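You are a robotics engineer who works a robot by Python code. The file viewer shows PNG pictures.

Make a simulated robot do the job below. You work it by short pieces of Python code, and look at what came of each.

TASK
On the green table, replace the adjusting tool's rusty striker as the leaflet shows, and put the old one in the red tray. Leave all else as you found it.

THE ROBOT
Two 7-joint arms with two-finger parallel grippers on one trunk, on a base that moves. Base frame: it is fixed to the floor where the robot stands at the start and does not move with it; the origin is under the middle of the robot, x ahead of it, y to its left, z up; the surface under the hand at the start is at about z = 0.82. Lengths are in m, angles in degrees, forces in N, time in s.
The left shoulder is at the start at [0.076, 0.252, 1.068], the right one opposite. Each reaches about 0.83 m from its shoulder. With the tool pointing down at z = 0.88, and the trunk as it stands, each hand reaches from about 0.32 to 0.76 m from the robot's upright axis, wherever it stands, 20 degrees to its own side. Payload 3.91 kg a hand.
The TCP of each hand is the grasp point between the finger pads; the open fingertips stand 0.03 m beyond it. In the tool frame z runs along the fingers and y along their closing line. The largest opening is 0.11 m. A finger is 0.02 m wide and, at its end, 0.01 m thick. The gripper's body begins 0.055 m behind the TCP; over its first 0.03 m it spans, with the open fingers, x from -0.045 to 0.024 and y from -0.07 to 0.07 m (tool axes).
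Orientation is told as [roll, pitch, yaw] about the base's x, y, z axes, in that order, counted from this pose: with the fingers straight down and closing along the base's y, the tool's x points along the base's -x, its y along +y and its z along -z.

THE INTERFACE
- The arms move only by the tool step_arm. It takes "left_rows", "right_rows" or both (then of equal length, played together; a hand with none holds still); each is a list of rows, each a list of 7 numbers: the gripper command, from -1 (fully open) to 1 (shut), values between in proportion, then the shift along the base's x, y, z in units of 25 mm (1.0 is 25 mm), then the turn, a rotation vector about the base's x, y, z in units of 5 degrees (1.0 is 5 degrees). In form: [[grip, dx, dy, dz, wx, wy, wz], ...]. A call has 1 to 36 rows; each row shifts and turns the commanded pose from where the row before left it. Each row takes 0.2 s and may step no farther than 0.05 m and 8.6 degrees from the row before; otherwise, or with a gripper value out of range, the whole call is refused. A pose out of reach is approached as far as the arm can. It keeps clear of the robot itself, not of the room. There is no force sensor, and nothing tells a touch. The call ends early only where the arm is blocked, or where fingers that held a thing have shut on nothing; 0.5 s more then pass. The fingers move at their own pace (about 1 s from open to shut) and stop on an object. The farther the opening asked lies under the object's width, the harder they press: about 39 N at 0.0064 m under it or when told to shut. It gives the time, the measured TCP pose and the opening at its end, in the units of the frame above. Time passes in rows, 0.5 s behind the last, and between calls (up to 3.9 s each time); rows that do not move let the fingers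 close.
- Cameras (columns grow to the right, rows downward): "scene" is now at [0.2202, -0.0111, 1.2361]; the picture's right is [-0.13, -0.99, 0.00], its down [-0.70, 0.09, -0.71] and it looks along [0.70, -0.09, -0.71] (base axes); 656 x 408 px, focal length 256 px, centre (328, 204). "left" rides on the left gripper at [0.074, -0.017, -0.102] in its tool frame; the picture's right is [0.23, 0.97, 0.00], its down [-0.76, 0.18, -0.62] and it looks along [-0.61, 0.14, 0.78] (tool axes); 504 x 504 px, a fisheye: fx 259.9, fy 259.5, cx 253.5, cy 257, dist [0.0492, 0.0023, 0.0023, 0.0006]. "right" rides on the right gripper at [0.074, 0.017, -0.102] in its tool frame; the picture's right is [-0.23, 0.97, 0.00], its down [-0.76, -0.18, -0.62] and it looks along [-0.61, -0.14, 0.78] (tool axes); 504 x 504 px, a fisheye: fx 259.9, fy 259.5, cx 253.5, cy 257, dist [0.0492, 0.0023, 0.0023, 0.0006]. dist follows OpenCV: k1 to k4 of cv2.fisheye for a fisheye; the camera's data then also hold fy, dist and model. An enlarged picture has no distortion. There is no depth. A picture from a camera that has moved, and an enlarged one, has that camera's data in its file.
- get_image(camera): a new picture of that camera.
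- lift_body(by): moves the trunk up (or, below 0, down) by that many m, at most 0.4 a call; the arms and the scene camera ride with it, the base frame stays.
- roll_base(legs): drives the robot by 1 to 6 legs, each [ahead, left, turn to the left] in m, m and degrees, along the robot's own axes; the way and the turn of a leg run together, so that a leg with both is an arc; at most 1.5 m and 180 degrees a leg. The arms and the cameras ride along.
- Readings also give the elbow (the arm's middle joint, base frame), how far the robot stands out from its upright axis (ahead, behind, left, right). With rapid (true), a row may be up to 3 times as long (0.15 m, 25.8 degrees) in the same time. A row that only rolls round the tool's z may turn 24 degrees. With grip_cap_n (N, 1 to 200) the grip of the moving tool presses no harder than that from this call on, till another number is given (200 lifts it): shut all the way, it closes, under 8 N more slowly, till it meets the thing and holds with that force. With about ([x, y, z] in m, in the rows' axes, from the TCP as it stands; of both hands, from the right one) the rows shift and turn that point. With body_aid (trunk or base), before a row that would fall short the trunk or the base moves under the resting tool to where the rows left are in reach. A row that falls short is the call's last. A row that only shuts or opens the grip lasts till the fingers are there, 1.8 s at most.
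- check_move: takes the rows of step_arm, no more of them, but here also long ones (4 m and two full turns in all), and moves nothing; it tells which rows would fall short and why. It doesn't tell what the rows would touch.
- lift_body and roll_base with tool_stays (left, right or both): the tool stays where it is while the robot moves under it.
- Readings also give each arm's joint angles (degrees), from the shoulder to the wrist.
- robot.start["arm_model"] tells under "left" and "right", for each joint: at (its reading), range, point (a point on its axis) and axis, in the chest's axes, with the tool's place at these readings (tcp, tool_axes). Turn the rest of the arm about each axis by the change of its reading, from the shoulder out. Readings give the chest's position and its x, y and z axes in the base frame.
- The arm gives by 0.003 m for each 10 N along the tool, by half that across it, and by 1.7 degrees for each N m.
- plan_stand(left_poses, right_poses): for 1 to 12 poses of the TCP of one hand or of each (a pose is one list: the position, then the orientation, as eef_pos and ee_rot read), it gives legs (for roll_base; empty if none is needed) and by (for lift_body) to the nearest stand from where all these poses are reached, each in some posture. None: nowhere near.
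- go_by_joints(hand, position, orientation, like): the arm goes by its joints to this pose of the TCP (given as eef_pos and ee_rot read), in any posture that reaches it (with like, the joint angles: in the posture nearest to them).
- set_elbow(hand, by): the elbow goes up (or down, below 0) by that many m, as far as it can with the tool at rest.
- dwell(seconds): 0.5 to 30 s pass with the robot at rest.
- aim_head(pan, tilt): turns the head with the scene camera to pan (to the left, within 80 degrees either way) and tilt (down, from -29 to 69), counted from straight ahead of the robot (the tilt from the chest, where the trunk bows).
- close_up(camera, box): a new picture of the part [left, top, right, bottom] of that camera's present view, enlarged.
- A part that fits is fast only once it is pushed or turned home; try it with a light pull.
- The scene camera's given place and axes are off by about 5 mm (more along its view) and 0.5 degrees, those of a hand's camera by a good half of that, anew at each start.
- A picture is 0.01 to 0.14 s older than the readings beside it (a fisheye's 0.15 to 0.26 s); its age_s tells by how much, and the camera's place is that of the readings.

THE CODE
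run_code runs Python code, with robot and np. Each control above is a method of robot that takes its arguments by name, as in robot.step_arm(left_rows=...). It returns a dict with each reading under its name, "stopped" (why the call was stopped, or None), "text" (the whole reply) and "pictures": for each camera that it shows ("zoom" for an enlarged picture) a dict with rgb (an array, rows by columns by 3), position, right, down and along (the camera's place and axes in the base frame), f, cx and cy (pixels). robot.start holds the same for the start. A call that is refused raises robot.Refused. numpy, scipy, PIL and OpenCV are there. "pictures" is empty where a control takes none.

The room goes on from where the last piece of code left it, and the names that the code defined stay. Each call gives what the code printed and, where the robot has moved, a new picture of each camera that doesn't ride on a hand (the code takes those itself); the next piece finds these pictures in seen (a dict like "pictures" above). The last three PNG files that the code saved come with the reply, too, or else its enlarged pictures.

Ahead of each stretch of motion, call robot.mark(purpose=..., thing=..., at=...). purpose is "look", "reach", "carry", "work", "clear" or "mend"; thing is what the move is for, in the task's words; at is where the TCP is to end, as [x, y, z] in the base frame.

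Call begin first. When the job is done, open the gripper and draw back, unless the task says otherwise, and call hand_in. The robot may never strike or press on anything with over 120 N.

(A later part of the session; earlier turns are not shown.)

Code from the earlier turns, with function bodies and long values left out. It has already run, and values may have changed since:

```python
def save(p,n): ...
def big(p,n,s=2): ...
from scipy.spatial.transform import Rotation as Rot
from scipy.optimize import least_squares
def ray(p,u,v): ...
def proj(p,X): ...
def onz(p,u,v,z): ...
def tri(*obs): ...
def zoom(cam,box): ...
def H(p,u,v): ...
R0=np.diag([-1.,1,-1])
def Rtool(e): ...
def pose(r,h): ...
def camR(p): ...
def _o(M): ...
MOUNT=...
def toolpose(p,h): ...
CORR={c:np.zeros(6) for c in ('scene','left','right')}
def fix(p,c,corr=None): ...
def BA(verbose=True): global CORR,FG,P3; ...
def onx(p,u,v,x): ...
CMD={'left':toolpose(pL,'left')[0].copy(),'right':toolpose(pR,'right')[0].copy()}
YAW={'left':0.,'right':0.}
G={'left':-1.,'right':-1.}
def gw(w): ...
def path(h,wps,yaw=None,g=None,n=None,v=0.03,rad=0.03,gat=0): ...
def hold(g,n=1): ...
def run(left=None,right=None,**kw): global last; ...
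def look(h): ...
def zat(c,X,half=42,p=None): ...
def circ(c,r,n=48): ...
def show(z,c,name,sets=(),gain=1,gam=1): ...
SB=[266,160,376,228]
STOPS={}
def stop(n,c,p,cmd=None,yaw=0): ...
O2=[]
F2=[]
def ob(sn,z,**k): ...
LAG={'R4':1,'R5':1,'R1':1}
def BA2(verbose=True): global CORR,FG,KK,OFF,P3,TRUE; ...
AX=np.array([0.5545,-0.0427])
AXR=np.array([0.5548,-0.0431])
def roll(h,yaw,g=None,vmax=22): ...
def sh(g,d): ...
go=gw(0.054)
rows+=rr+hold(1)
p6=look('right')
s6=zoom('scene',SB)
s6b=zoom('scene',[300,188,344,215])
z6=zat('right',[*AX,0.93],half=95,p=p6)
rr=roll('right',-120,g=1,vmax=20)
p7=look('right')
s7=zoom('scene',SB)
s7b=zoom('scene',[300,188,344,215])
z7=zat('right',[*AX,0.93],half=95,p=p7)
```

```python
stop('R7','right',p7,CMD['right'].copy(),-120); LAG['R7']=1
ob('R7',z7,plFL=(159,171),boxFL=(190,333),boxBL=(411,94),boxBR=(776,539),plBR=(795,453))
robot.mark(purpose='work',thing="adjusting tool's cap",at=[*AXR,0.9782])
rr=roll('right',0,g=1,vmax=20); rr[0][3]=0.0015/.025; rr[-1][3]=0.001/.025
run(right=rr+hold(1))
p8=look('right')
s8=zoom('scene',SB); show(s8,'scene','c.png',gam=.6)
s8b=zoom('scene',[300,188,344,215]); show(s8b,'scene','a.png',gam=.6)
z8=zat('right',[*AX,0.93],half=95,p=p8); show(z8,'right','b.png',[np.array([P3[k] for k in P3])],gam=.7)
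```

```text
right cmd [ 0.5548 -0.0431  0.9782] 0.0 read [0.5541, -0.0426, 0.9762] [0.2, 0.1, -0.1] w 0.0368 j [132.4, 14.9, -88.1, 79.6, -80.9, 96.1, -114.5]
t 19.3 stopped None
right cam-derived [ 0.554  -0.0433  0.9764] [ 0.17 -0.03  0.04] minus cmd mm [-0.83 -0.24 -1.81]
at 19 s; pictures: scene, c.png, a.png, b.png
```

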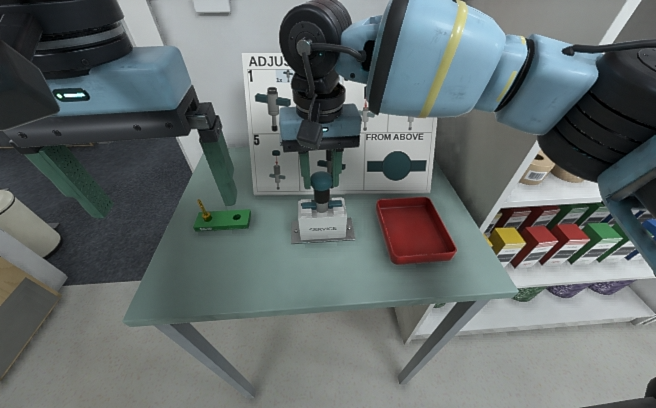

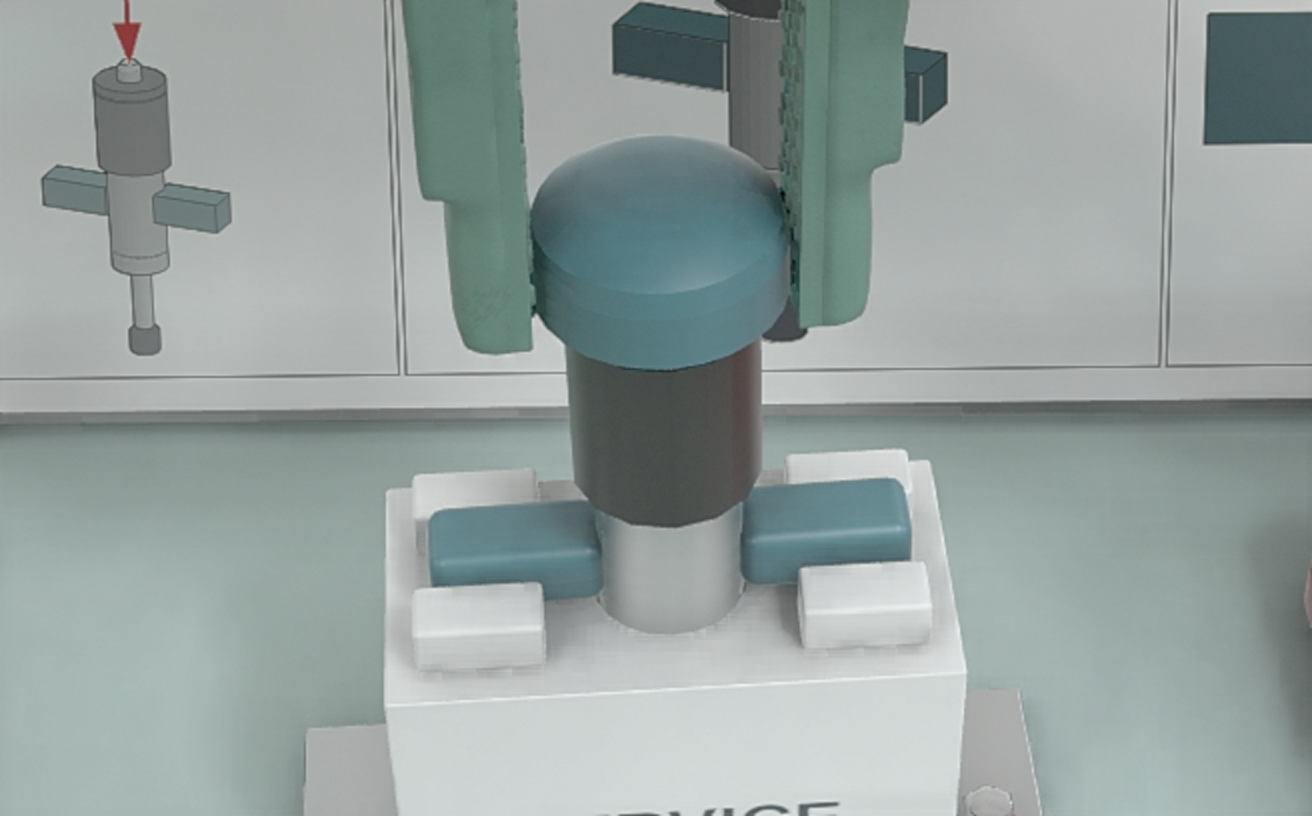

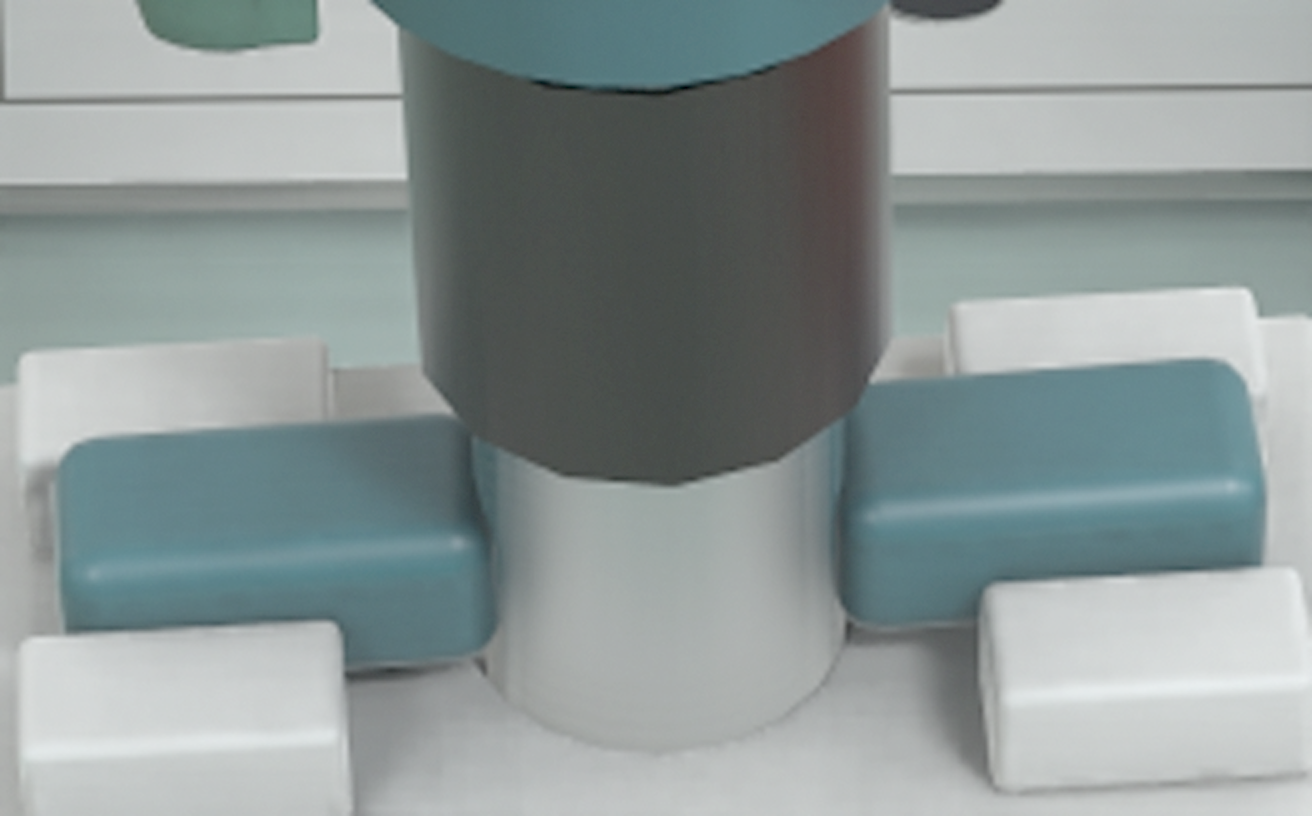

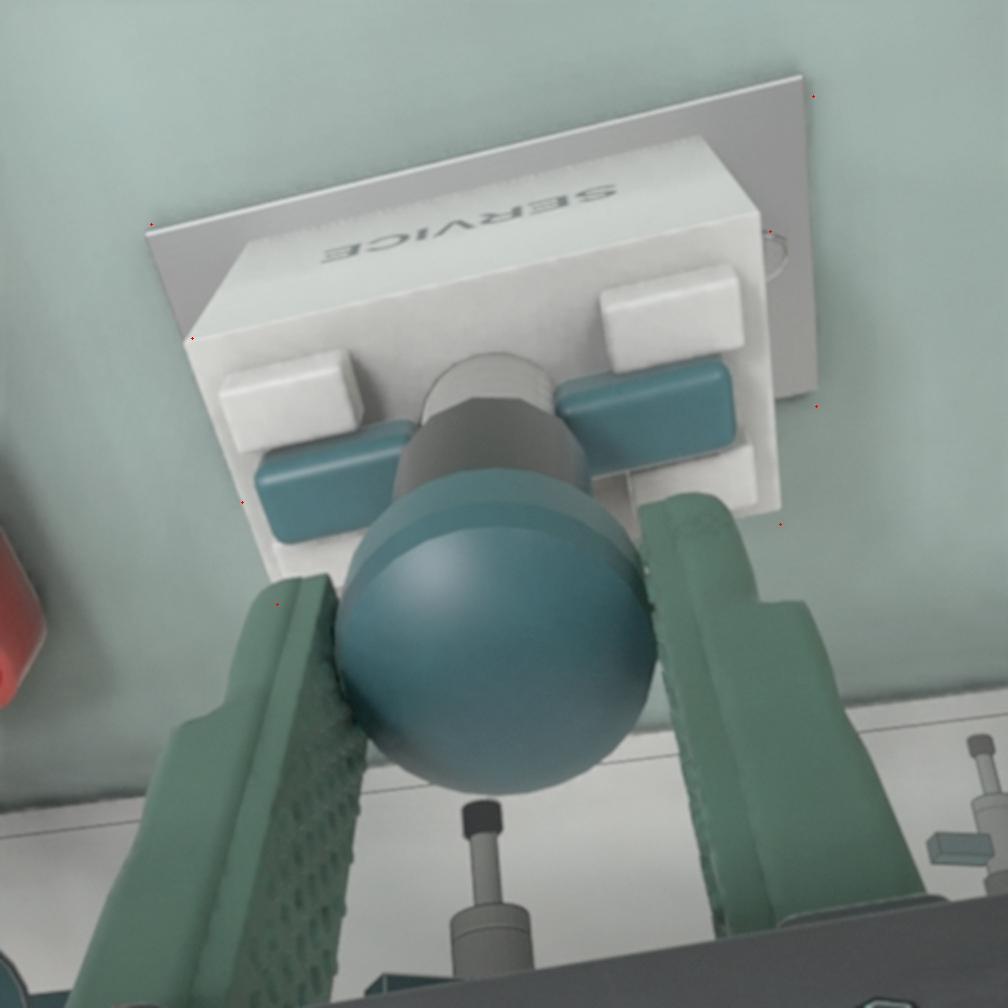

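```python
robot.mark(purpose='work',thing="adjusting tool's cap",at=[*AXR,0.9782])
run(right=roll('right',52,g=1,vmax=20))
s9=zoom('scene',SB); show(s9,'scene','c.png',gam=.6)
s9b=zoom('scene',[300,188,344,215]); show(s9b,'scene','a.png',gam=.6)
```

```text
right cmd [ 0.5548 -0.0431  0.9782] 52.0 read [0.5535, -0.042, 0.9761] [0.3, 0.1, 51.8] w 0.0368 j [131.3, 14.7, -86.5, 79.4, -81.9, 97.4, -166.3]
t 20.7 stopped None
at 21 s; pictures: scene, c.png, a.png
```

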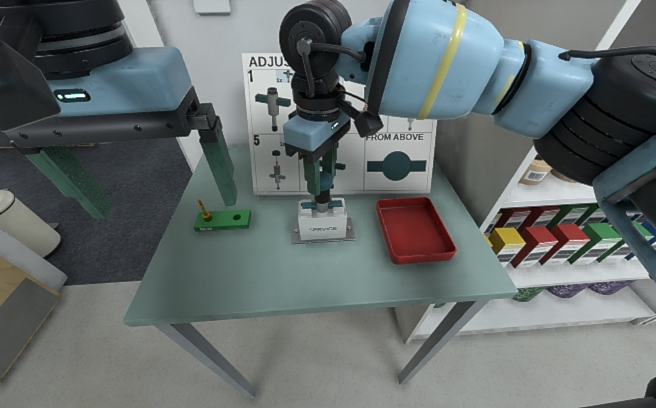

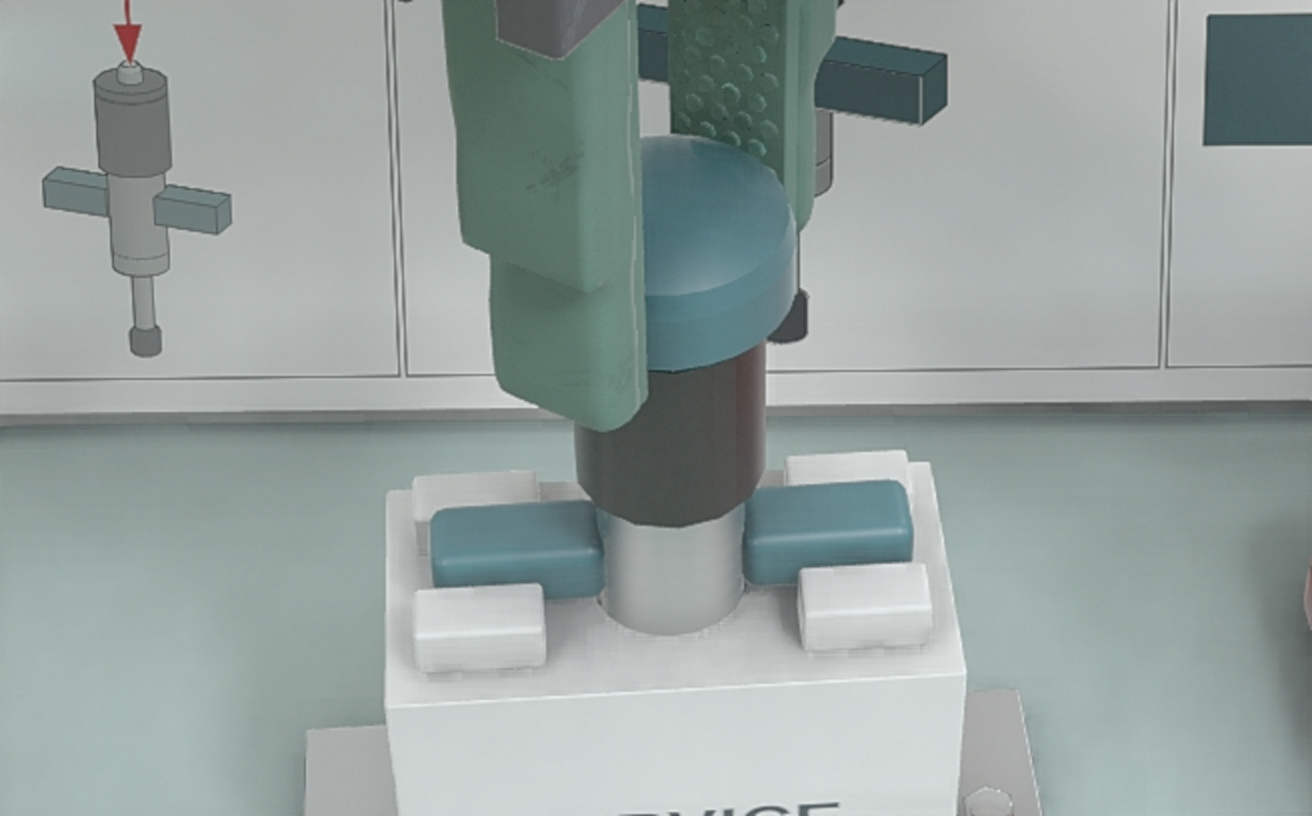

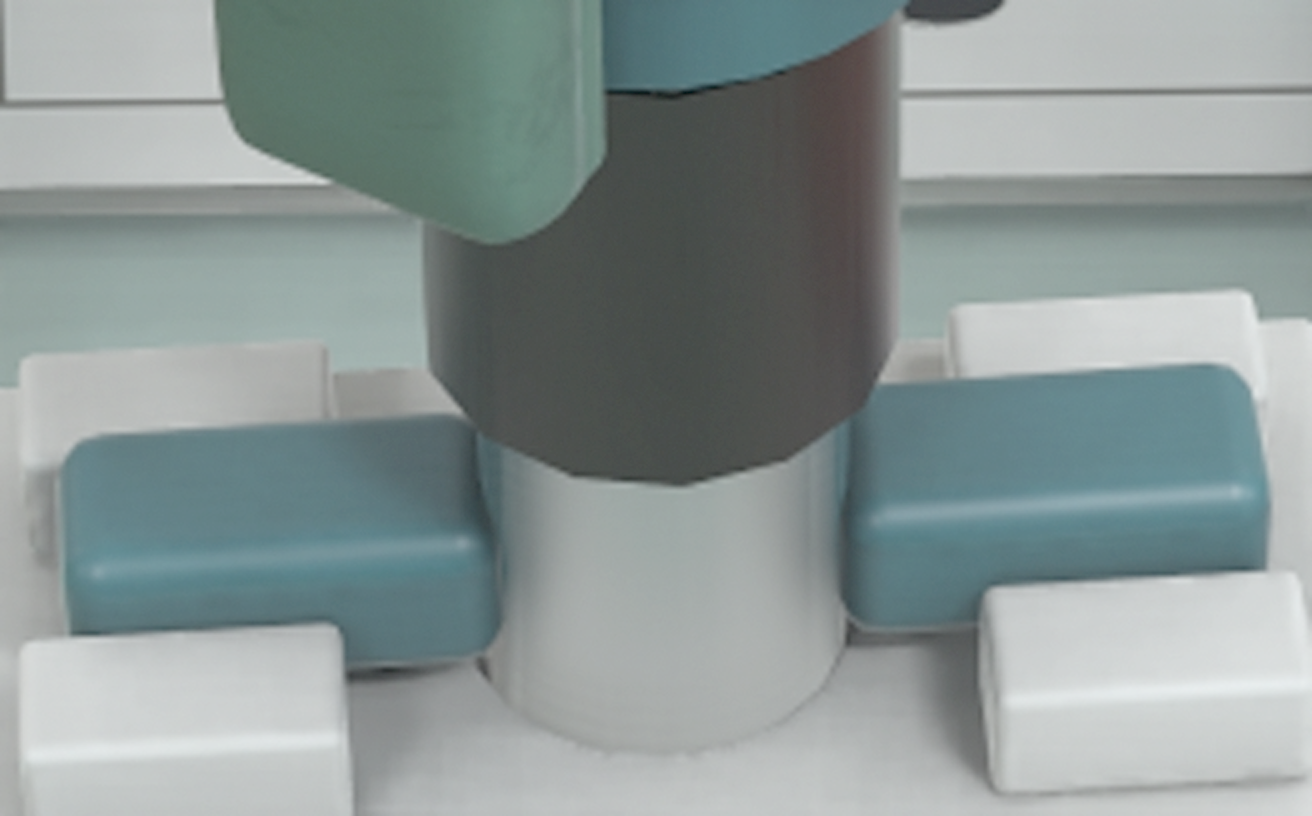

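```python
stop('R8','right',p8,[*AXR,0.9770],0); LAG['R8']=1
ob('R8',z8,plFR=(145,235),plFL=(801,76),plBL=(817,389),boxFR=(184,344),boxFL=(760,212),boxBL=(781,508))
STOPS['R7'][2][2]-=0.0004
BA2()
p9=look('right'); z9=zat('right',[*AX,0.93],half=95,p=p9); show(z9,'right','b.png',[np.array([P3[k] for k in P3])],gam=.7)
```

```text
out plBR R5 [-0.5 -2.6]
  out boxBR R6 [ 0.6 -2.1]
  out blkBR R6 [0.2 2. ]
rms 0.67 max 2.63 FG [-0.08  0.87  0.12 -0.17] OFF {'left': array([ 0.04, -0.05,  0.31]), 'right': array([-0.56,  0.03, -0.62])}
scene [-0.2  4.7 -4.2] [ 0.53 -0.12 -0.03]
left [-1.   3.1 -0.7] [0.03 0.1  0.23]
right [-0.1  1.7 -0.2] [-0.12  0.2  -0.02]
blkBR [0.6244 0.1082 0.8343]
blkFL [0.5877 0.2197 0.8336]
blkFR [0.5812 0.1104 0.8335]
boxBL [5.806e-01 4.000e-04 8.878e-01]
boxBR [ 0.5755 -0.0892  0.8882]
boxFL [0.533  0.0031 0.8876]
boxFR [ 0.528  -0.0864  0.8882]
hole [0.6042 0.134  0.8341]
plBL [0.5881 0.0196 0.8232]
plBR [ 0.5804 -0.1091  0.824 ]
plFL [0.5288 0.0227 0.8236]
plFR [ 0.5216 -0.1059  0.824 ]
shoulder [0.6075 0.1938 0.8461]
tip [0.6072 0.1937 0.8902]
L0 [0.4144 0.1232 1.0863] [ 0.04 -0.05  0.31] [-0.09  0.02  0.13]
R0 [ 0.3921 -0.1831  1.0543] [-0.47  0.29 -0.55] [-0.06  0.04  0.07]
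R1 [ 0.5548 -0.0444  1.0047] [-1.52 -0.25 -0.34] [-0.04  0.11  0.09]
R2 [ 0.5559 -0.0433  0.9727] [-0.7  -0.08 -0.77] [-0.03  0.1   0.02]
R4 [ 0.5561 -0.0431  0.9726] [-0.48  0.1  -0.86] [-0.05  0.16  8.28]
R5 [ 0.556  -0.0431  0.9743] [-0.63  0.08 -0.75] [ 0.1  -0.08 53.89]
R6 [ 0.5537 -0.0431  0.9735] [-1.11 -0.03 -0.24] [-8.000e-02 -1.000e-01  9.005e+01]
R7 [ 0.5545 -0.0432  0.9747] [-0.28 -0.07 -0.61] [ 2.2000e-01 -7.0000e-02 -1.2219e+02]
R8 [ 0.5546 -0.0432  0.9764] [-0.22 -0.07 -0.6 ] [ 0.21 -0.05 -2.18]
box centre [ 0.5543 -0.043   0.8879] plate [ 0.5547 -0.0432  0.8237]
right cam-derived [ 0.554  -0.0421  0.977 ] [ 0.27  0.22 51.89] minus cmd mm [-0.75  0.98 -1.16]
at 21 s; pictures: b.png
```

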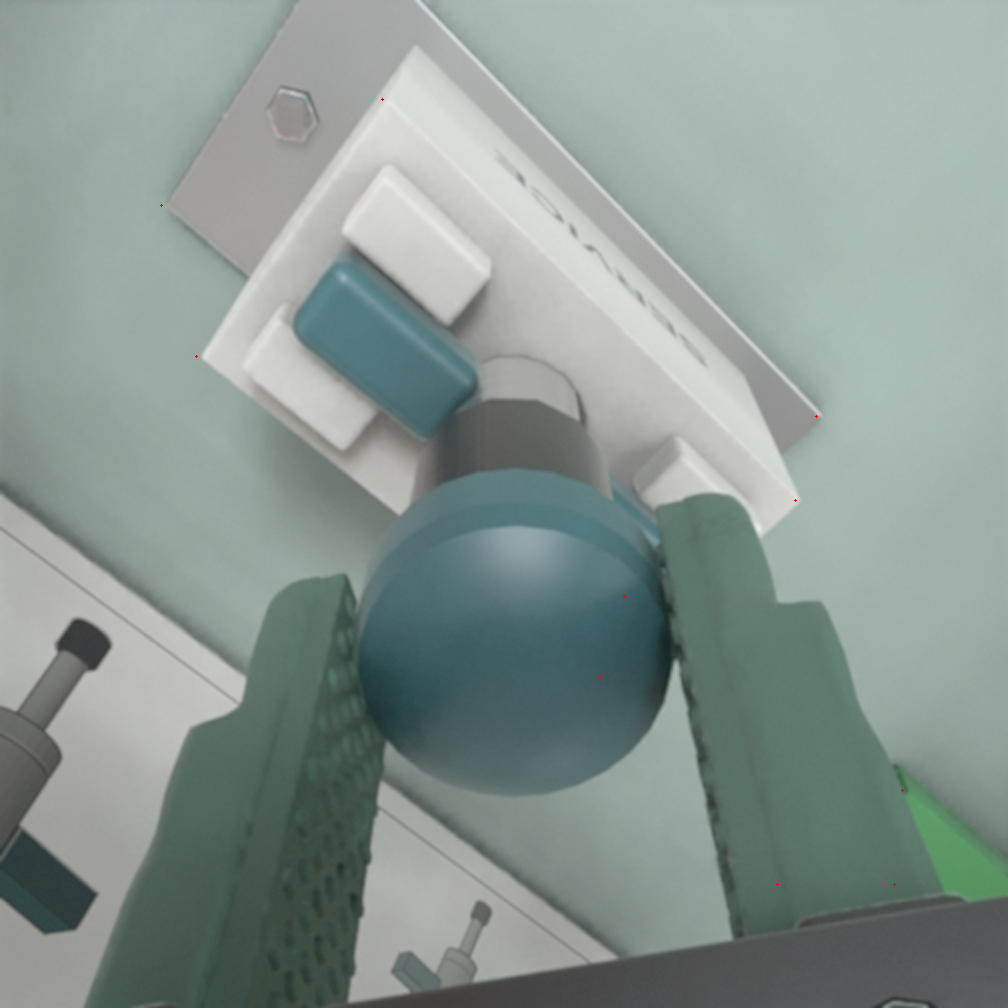

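```python
robot.mark(purpose='work',thing="adjusting tool's cap",at=[*AXR,0.9754])
rows=sh(1,[0.0005,0.0007,-0.0028])+hold(go)
rr=roll('right',-270,g=go); rr[0][1:4]=[-0.0005/.025,-0.0007/.025,0.]
run(right=rows+rr+hold(1))
s10b=zoom('scene',[300,188,344,215]); show(s10b,'scene','b.png',gam=.6)
robot.mark(purpose='work',thing="adjusting tool's cap",at=[*AXR,0.9784])
rr=roll('right',-140,g=1,vmax=20); rr[0][3]=0.002/.025; rr[-1][3]=0.001/.025
run(right=rr)
s11=zoom('scene',SB); show(s11,'scene','c.png',gam=.6)
s11b=zoom('scene',[300,188,344,215]); show(s11b,'scene','a.png',gam=.6)
```

```text
right cmd [ 0.5548 -0.0431  0.9754] -270.0 read [0.5536, -0.0434, 0.9738] [-0.2, 0.0, 90.0] w 0.0369 j [146.6, 12.7, -109.9, 80.0, -63.7, 81.3, 151.1]
t 26.1 stopped None
right cmd [ 0.5548 -0.0431  0.9784] -140.0 read [0.5531, -0.044, 0.9764] [0.1, 0.0, -140.0] w 0.0369 j [138.1, 14.7, -96.6, 79.8, -74.3, 90.6, 24.3]
t 28.4 stopped None
at 28 s; pictures: scene, b.png, c.png, a.png
```

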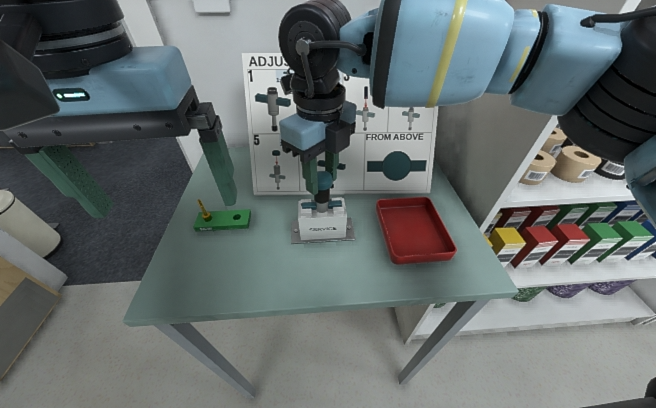

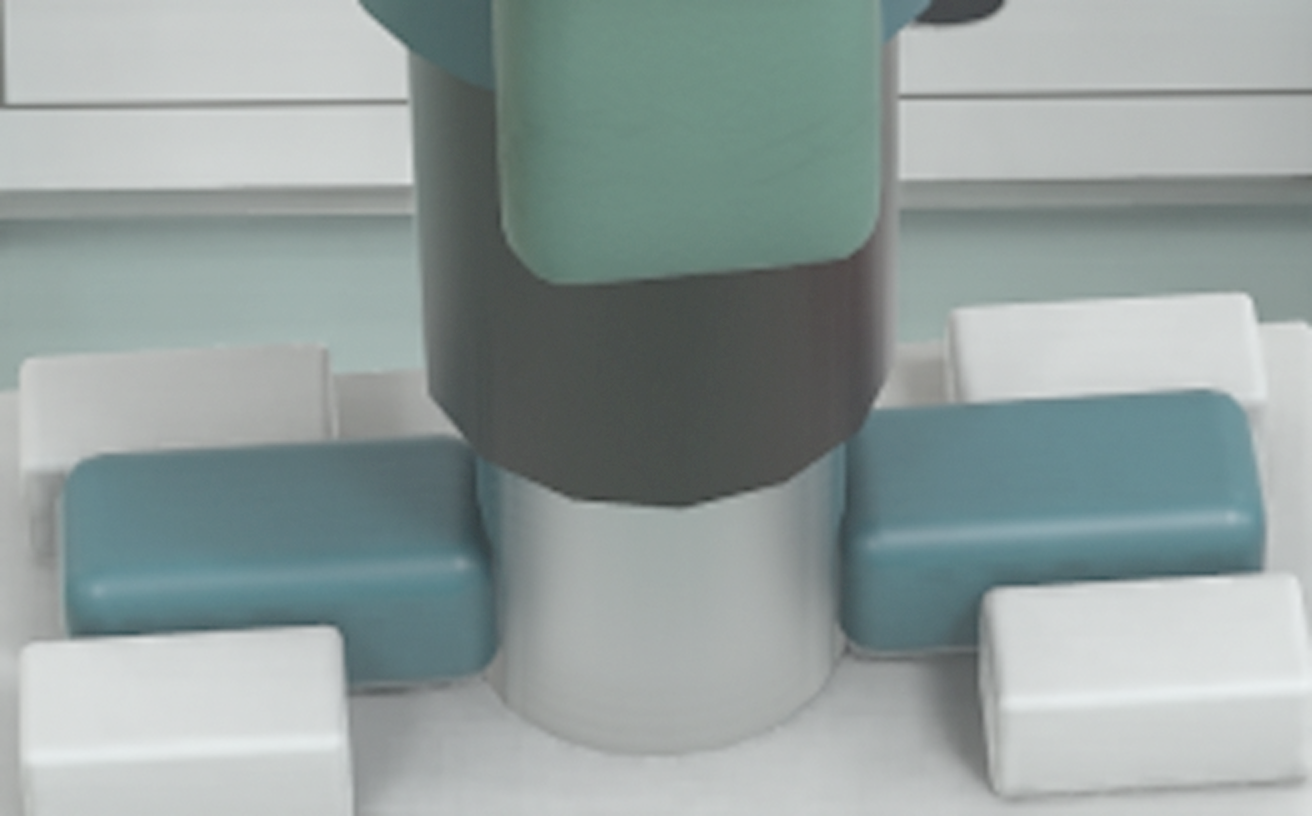

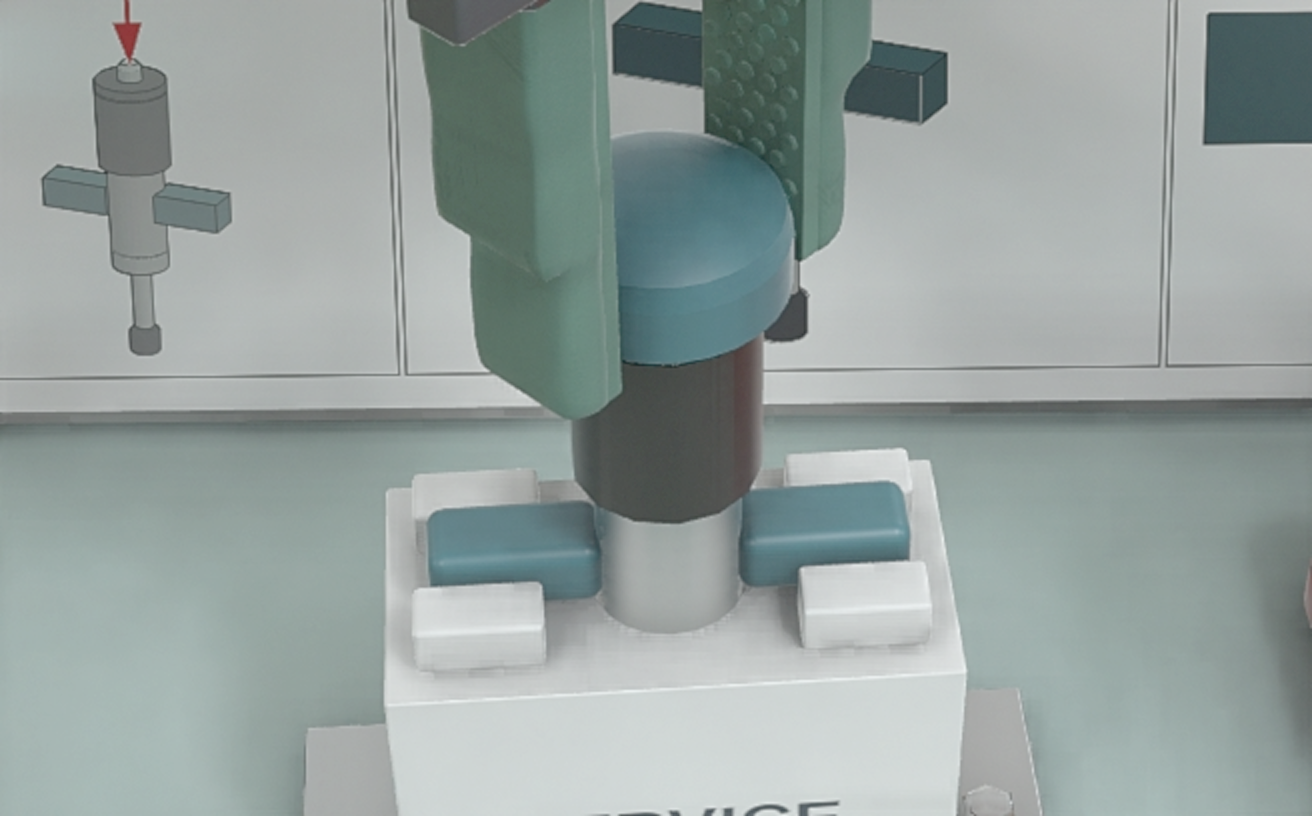

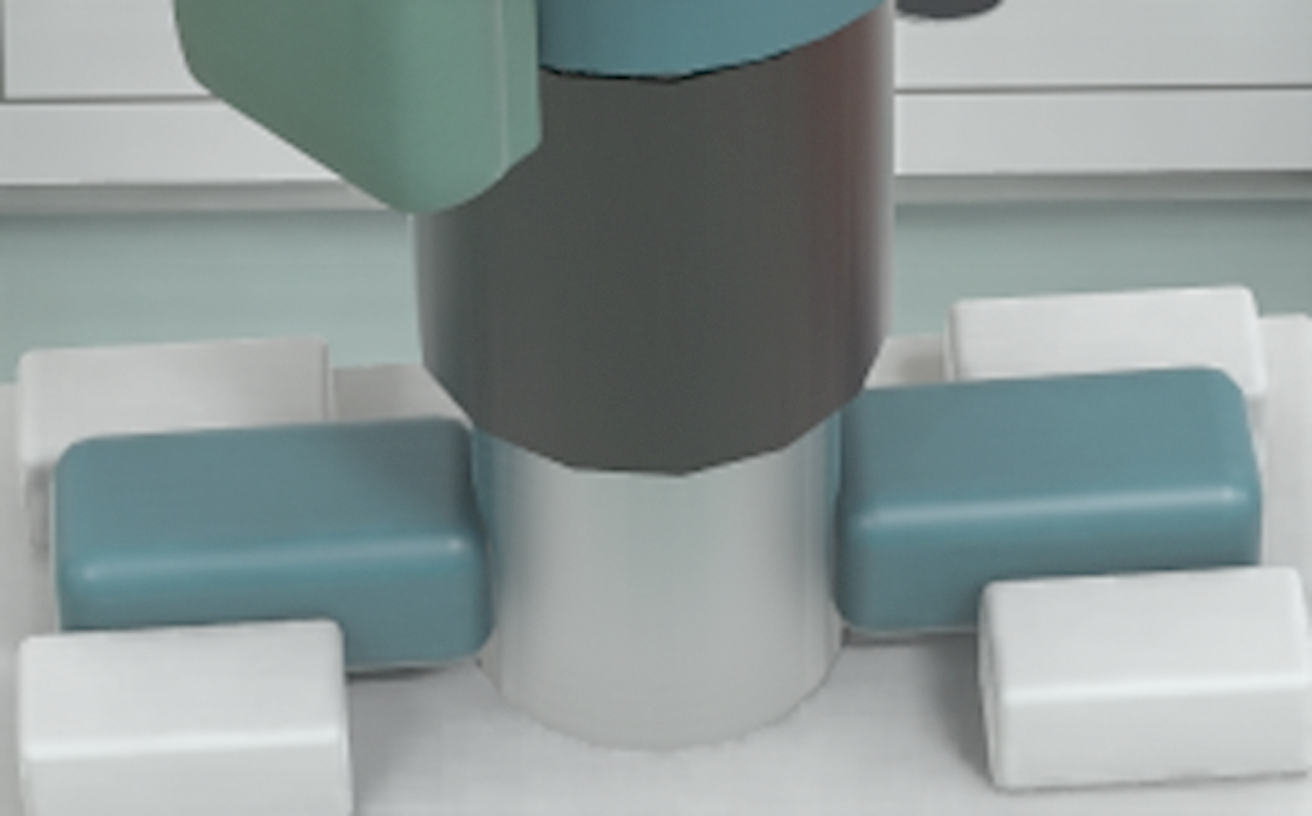

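```python
robot.mark(purpose='work',thing="adjusting tool's cap",at=[*AXR,0.9794])
rr=roll('right',0,g=1,vmax=20); rr[0][3]=0.001/.025
run(right=rr)
s12=zoom('scene',SB); show(s12,'scene','c.png',gam=.6)
s12b=zoom('scene',[300,188,344,215]); show(s12b,'scene','a.png',gam=.6)
```

```text
right cmd [ 0.5548 -0.0431  0.9794] 0.0 read [0.5541, -0.0443, 0.9772] [0.2, 0.0, 0.0] w 0.0369 j [132.5, 14.9, -88.1, 79.5, -80.7, 96.3, -114.6]
t 30.6 stopped None
at 31 s; pictures: scene, c.png, a.png
```

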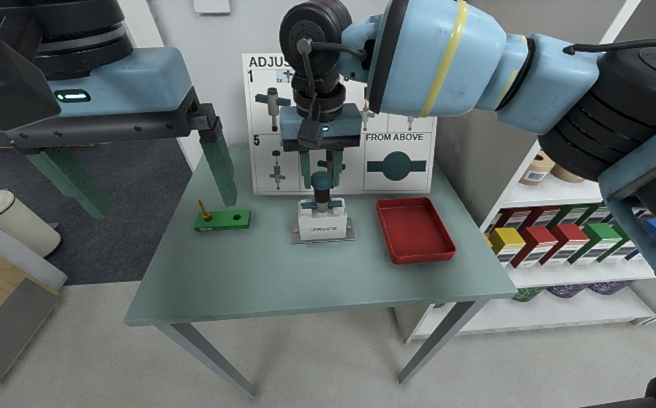

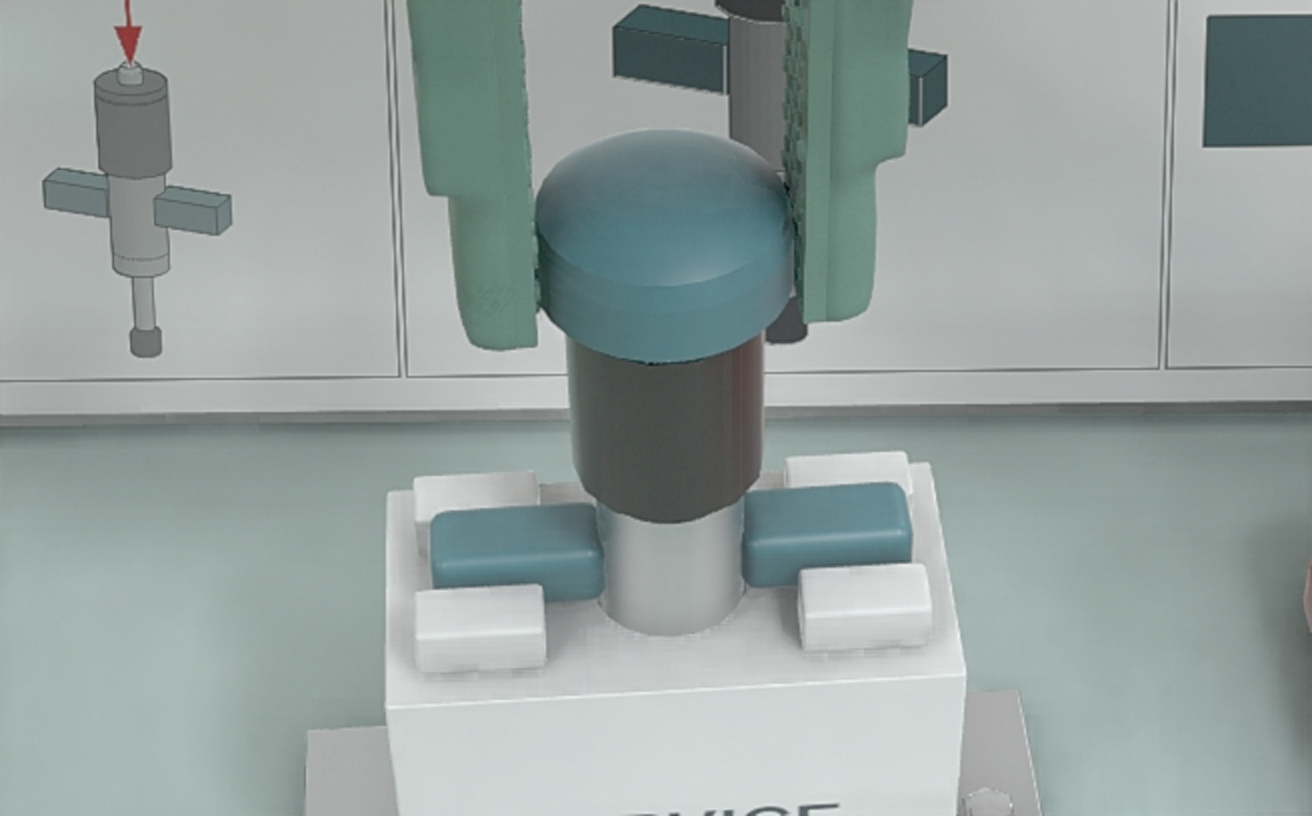

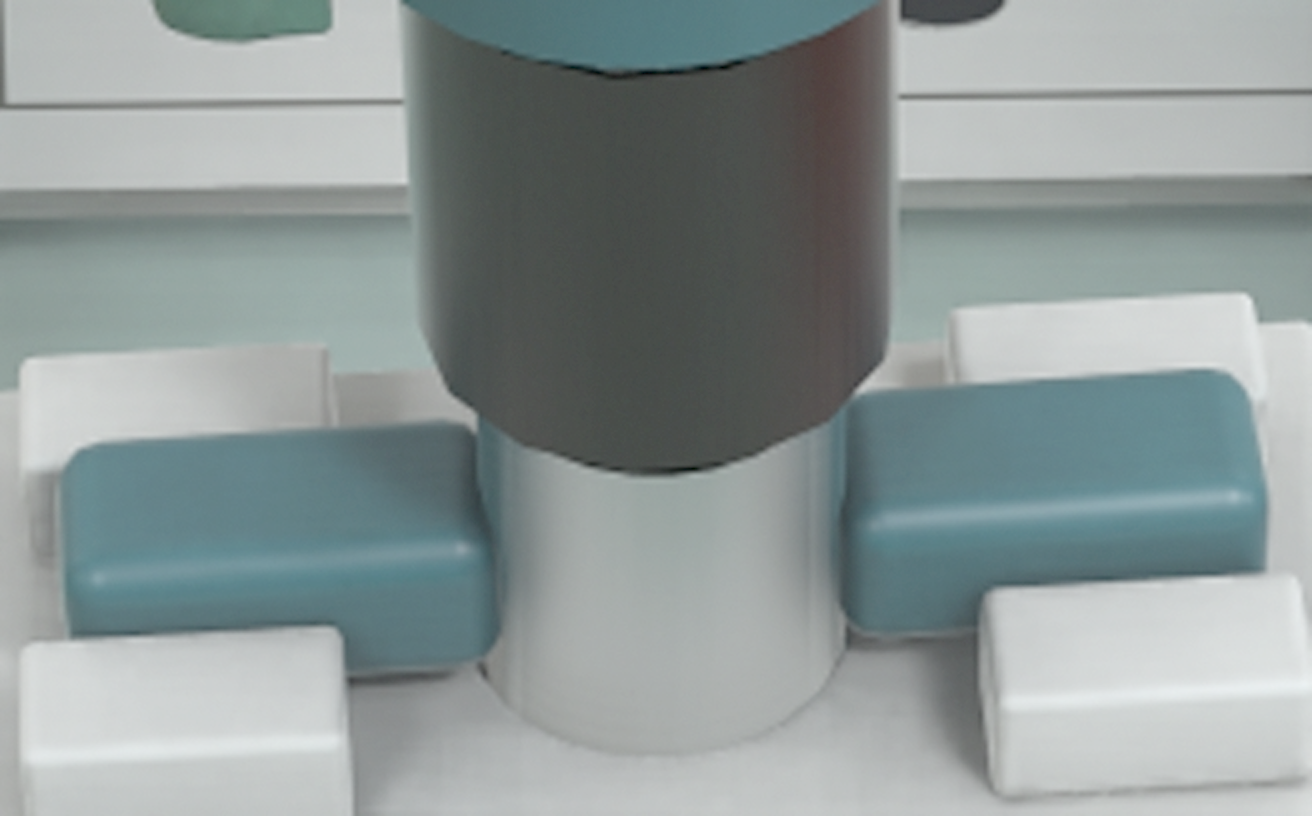

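```python
robot.mark(purpose='work',thing="adjusting tool's cap",at=[*AXR,0.9794])
run(right=roll('right',52,g=1,vmax=20))
s13b=zoom('scene',[300,188,344,215]); show(s13b,'scene','a.png',gam=.6)
```

```text
right cmd [ 0.5548 -0.0431  0.9794] 52.0 read [0.5538, -0.0429, 0.9782] [0.3, 0.0, 51.9] w 0.0369 j [131.8, 14.7, -86.7, 79.3, -81.4, 97.4, -166.5]
t 32.0 stopped None
at 32 s; pictures: scene, a.png
```

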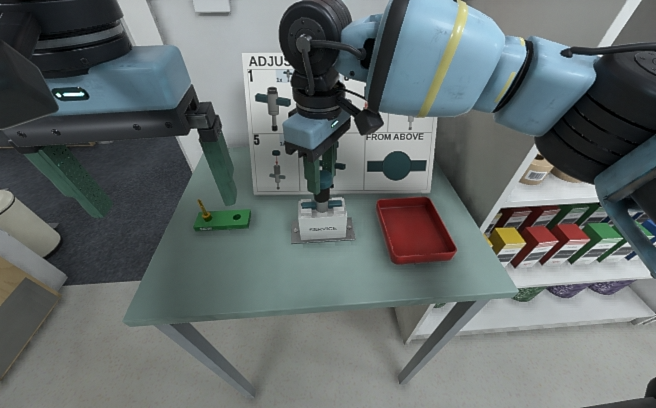

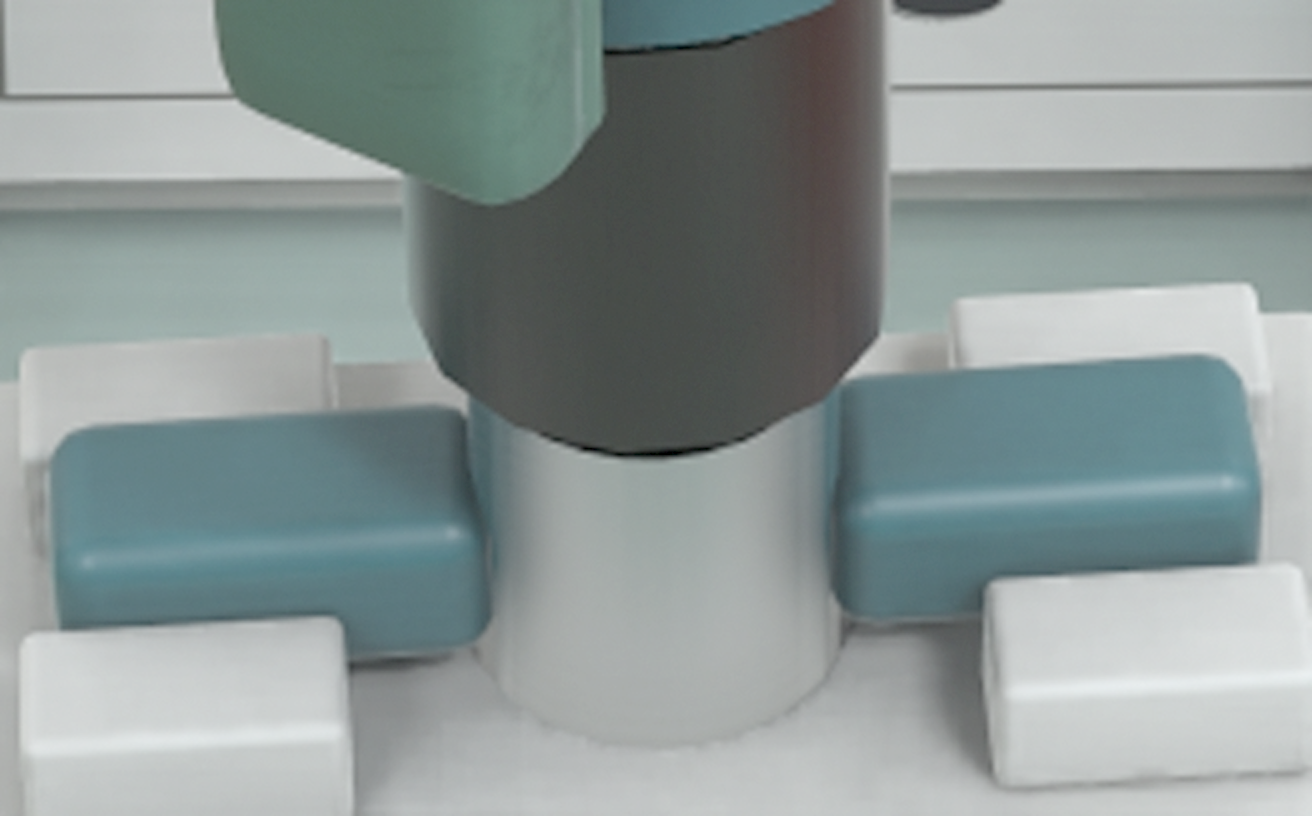

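```python
robot.mark(purpose='work',thing="adjusting tool's cap",at=[*AXR,0.9771])
rows=sh(1,[0,0,-0.0023])+hold(go)
run(right=rows+roll('right',-190,g=go)+hold(1))
s14b=zoom('scene',[300,188,344,215]); show(s14b,'scene','b.png',gam=.6)
robot.mark(purpose='work',thing="adjusting tool's cap",at=[*AXR,0.9801])
rr=roll('right',-110,g=1,vmax=20); rr[0][3]=0.002/.025; rr[-1][3]=0.001/.025
run(right=rr)
s15b=zoom('scene',[300,188,344,215]); show(s15b,'scene','a.png',gam=.6)
```

```text
right cmd [ 0.5548 -0.0431  0.9771] -190.0 read [0.5543, -0.0429, 0.9759] [-0.2, -0.1, 170.0] w 0.0363 j [140.2, 14.4, -100.2, 79.8, -71.4, 87.8, 73.4]
t 36.7 stopped None
right cmd [ 0.5548 -0.0431  0.9801] -110.0 read [0.5538, -0.0445, 0.9789] [0.0, -0.1, -110.0] w 0.0363 j [136.5, 14.8, -93.9, 79.7, -76.1, 92.4, -5.3]
t 38.3 stopped None
at 38 s; pictures: scene, b.png, a.png
```

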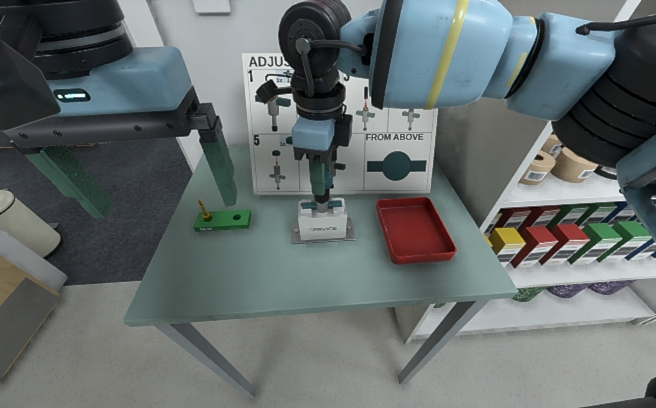

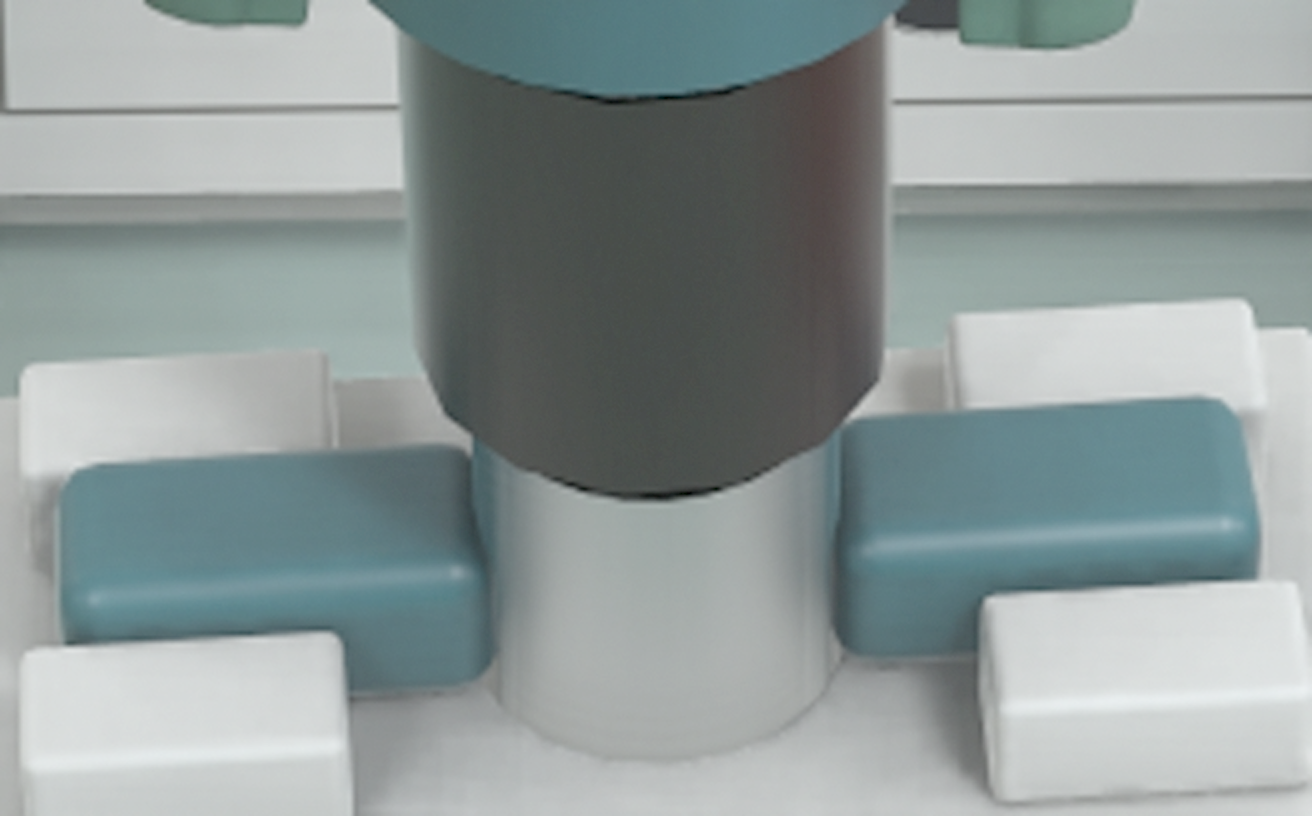

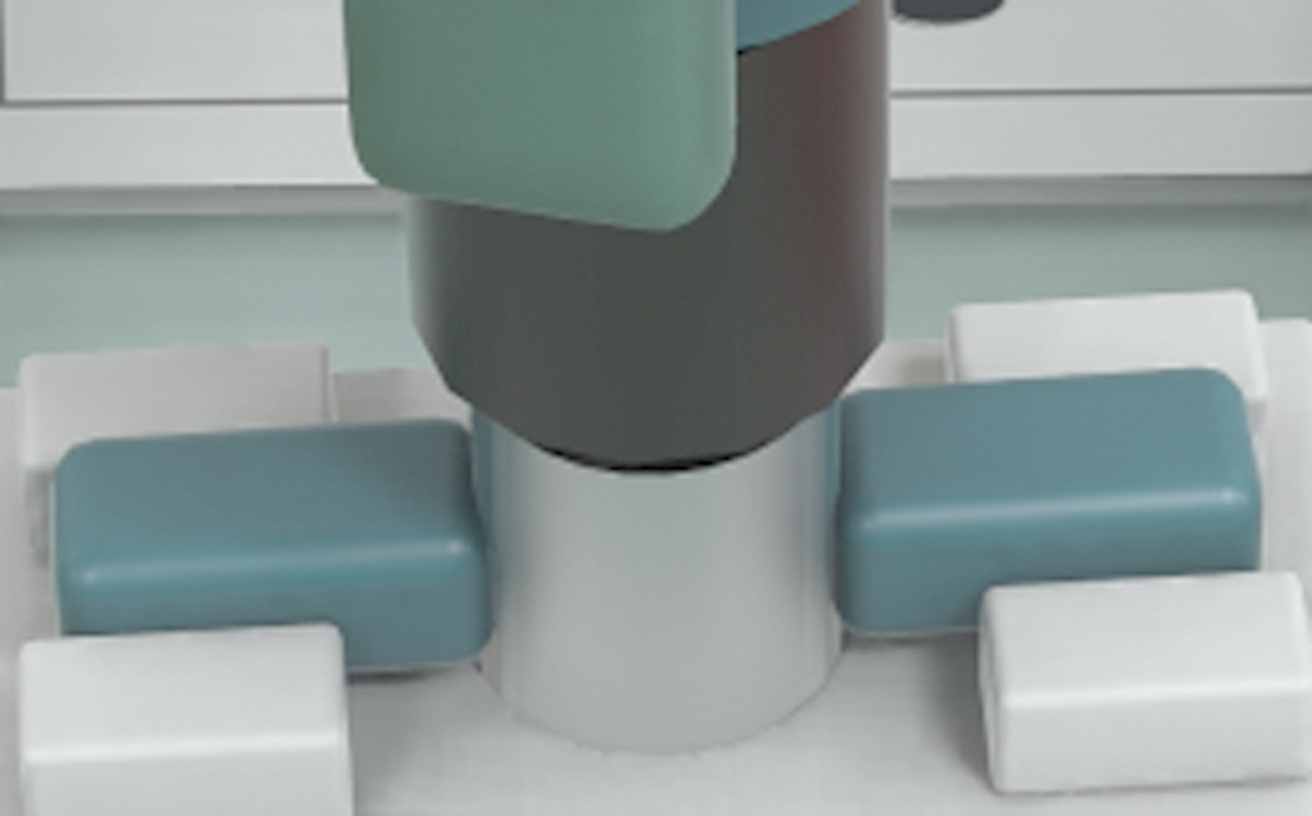

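```python
robot.mark(purpose='work',thing="adjusting tool's cap",at=[*AXR,0.9811])
rr=roll('right',0,g=1,vmax=20); rr[0][3]=0.001/.025
run(right=rr)
s16=zoom('scene',SB); show(s16,'scene','c.png',gam=.6)
s16b=zoom('scene',[300,188,344,215]); show(s16b,'scene','a.png',gam=.6)
```

```text
right cmd [ 0.5548 -0.0431  0.9811] 0.0 read [0.553, -0.0427, 0.9789] [0.2, -0.3, -0.3] w 0.0363 j [131.9, 15.0, -87.1, 80.1, -81.6, 96.8, -113.9]
t 40.3 stopped None
at 40 s; pictures: scene, c.png, a.png
```

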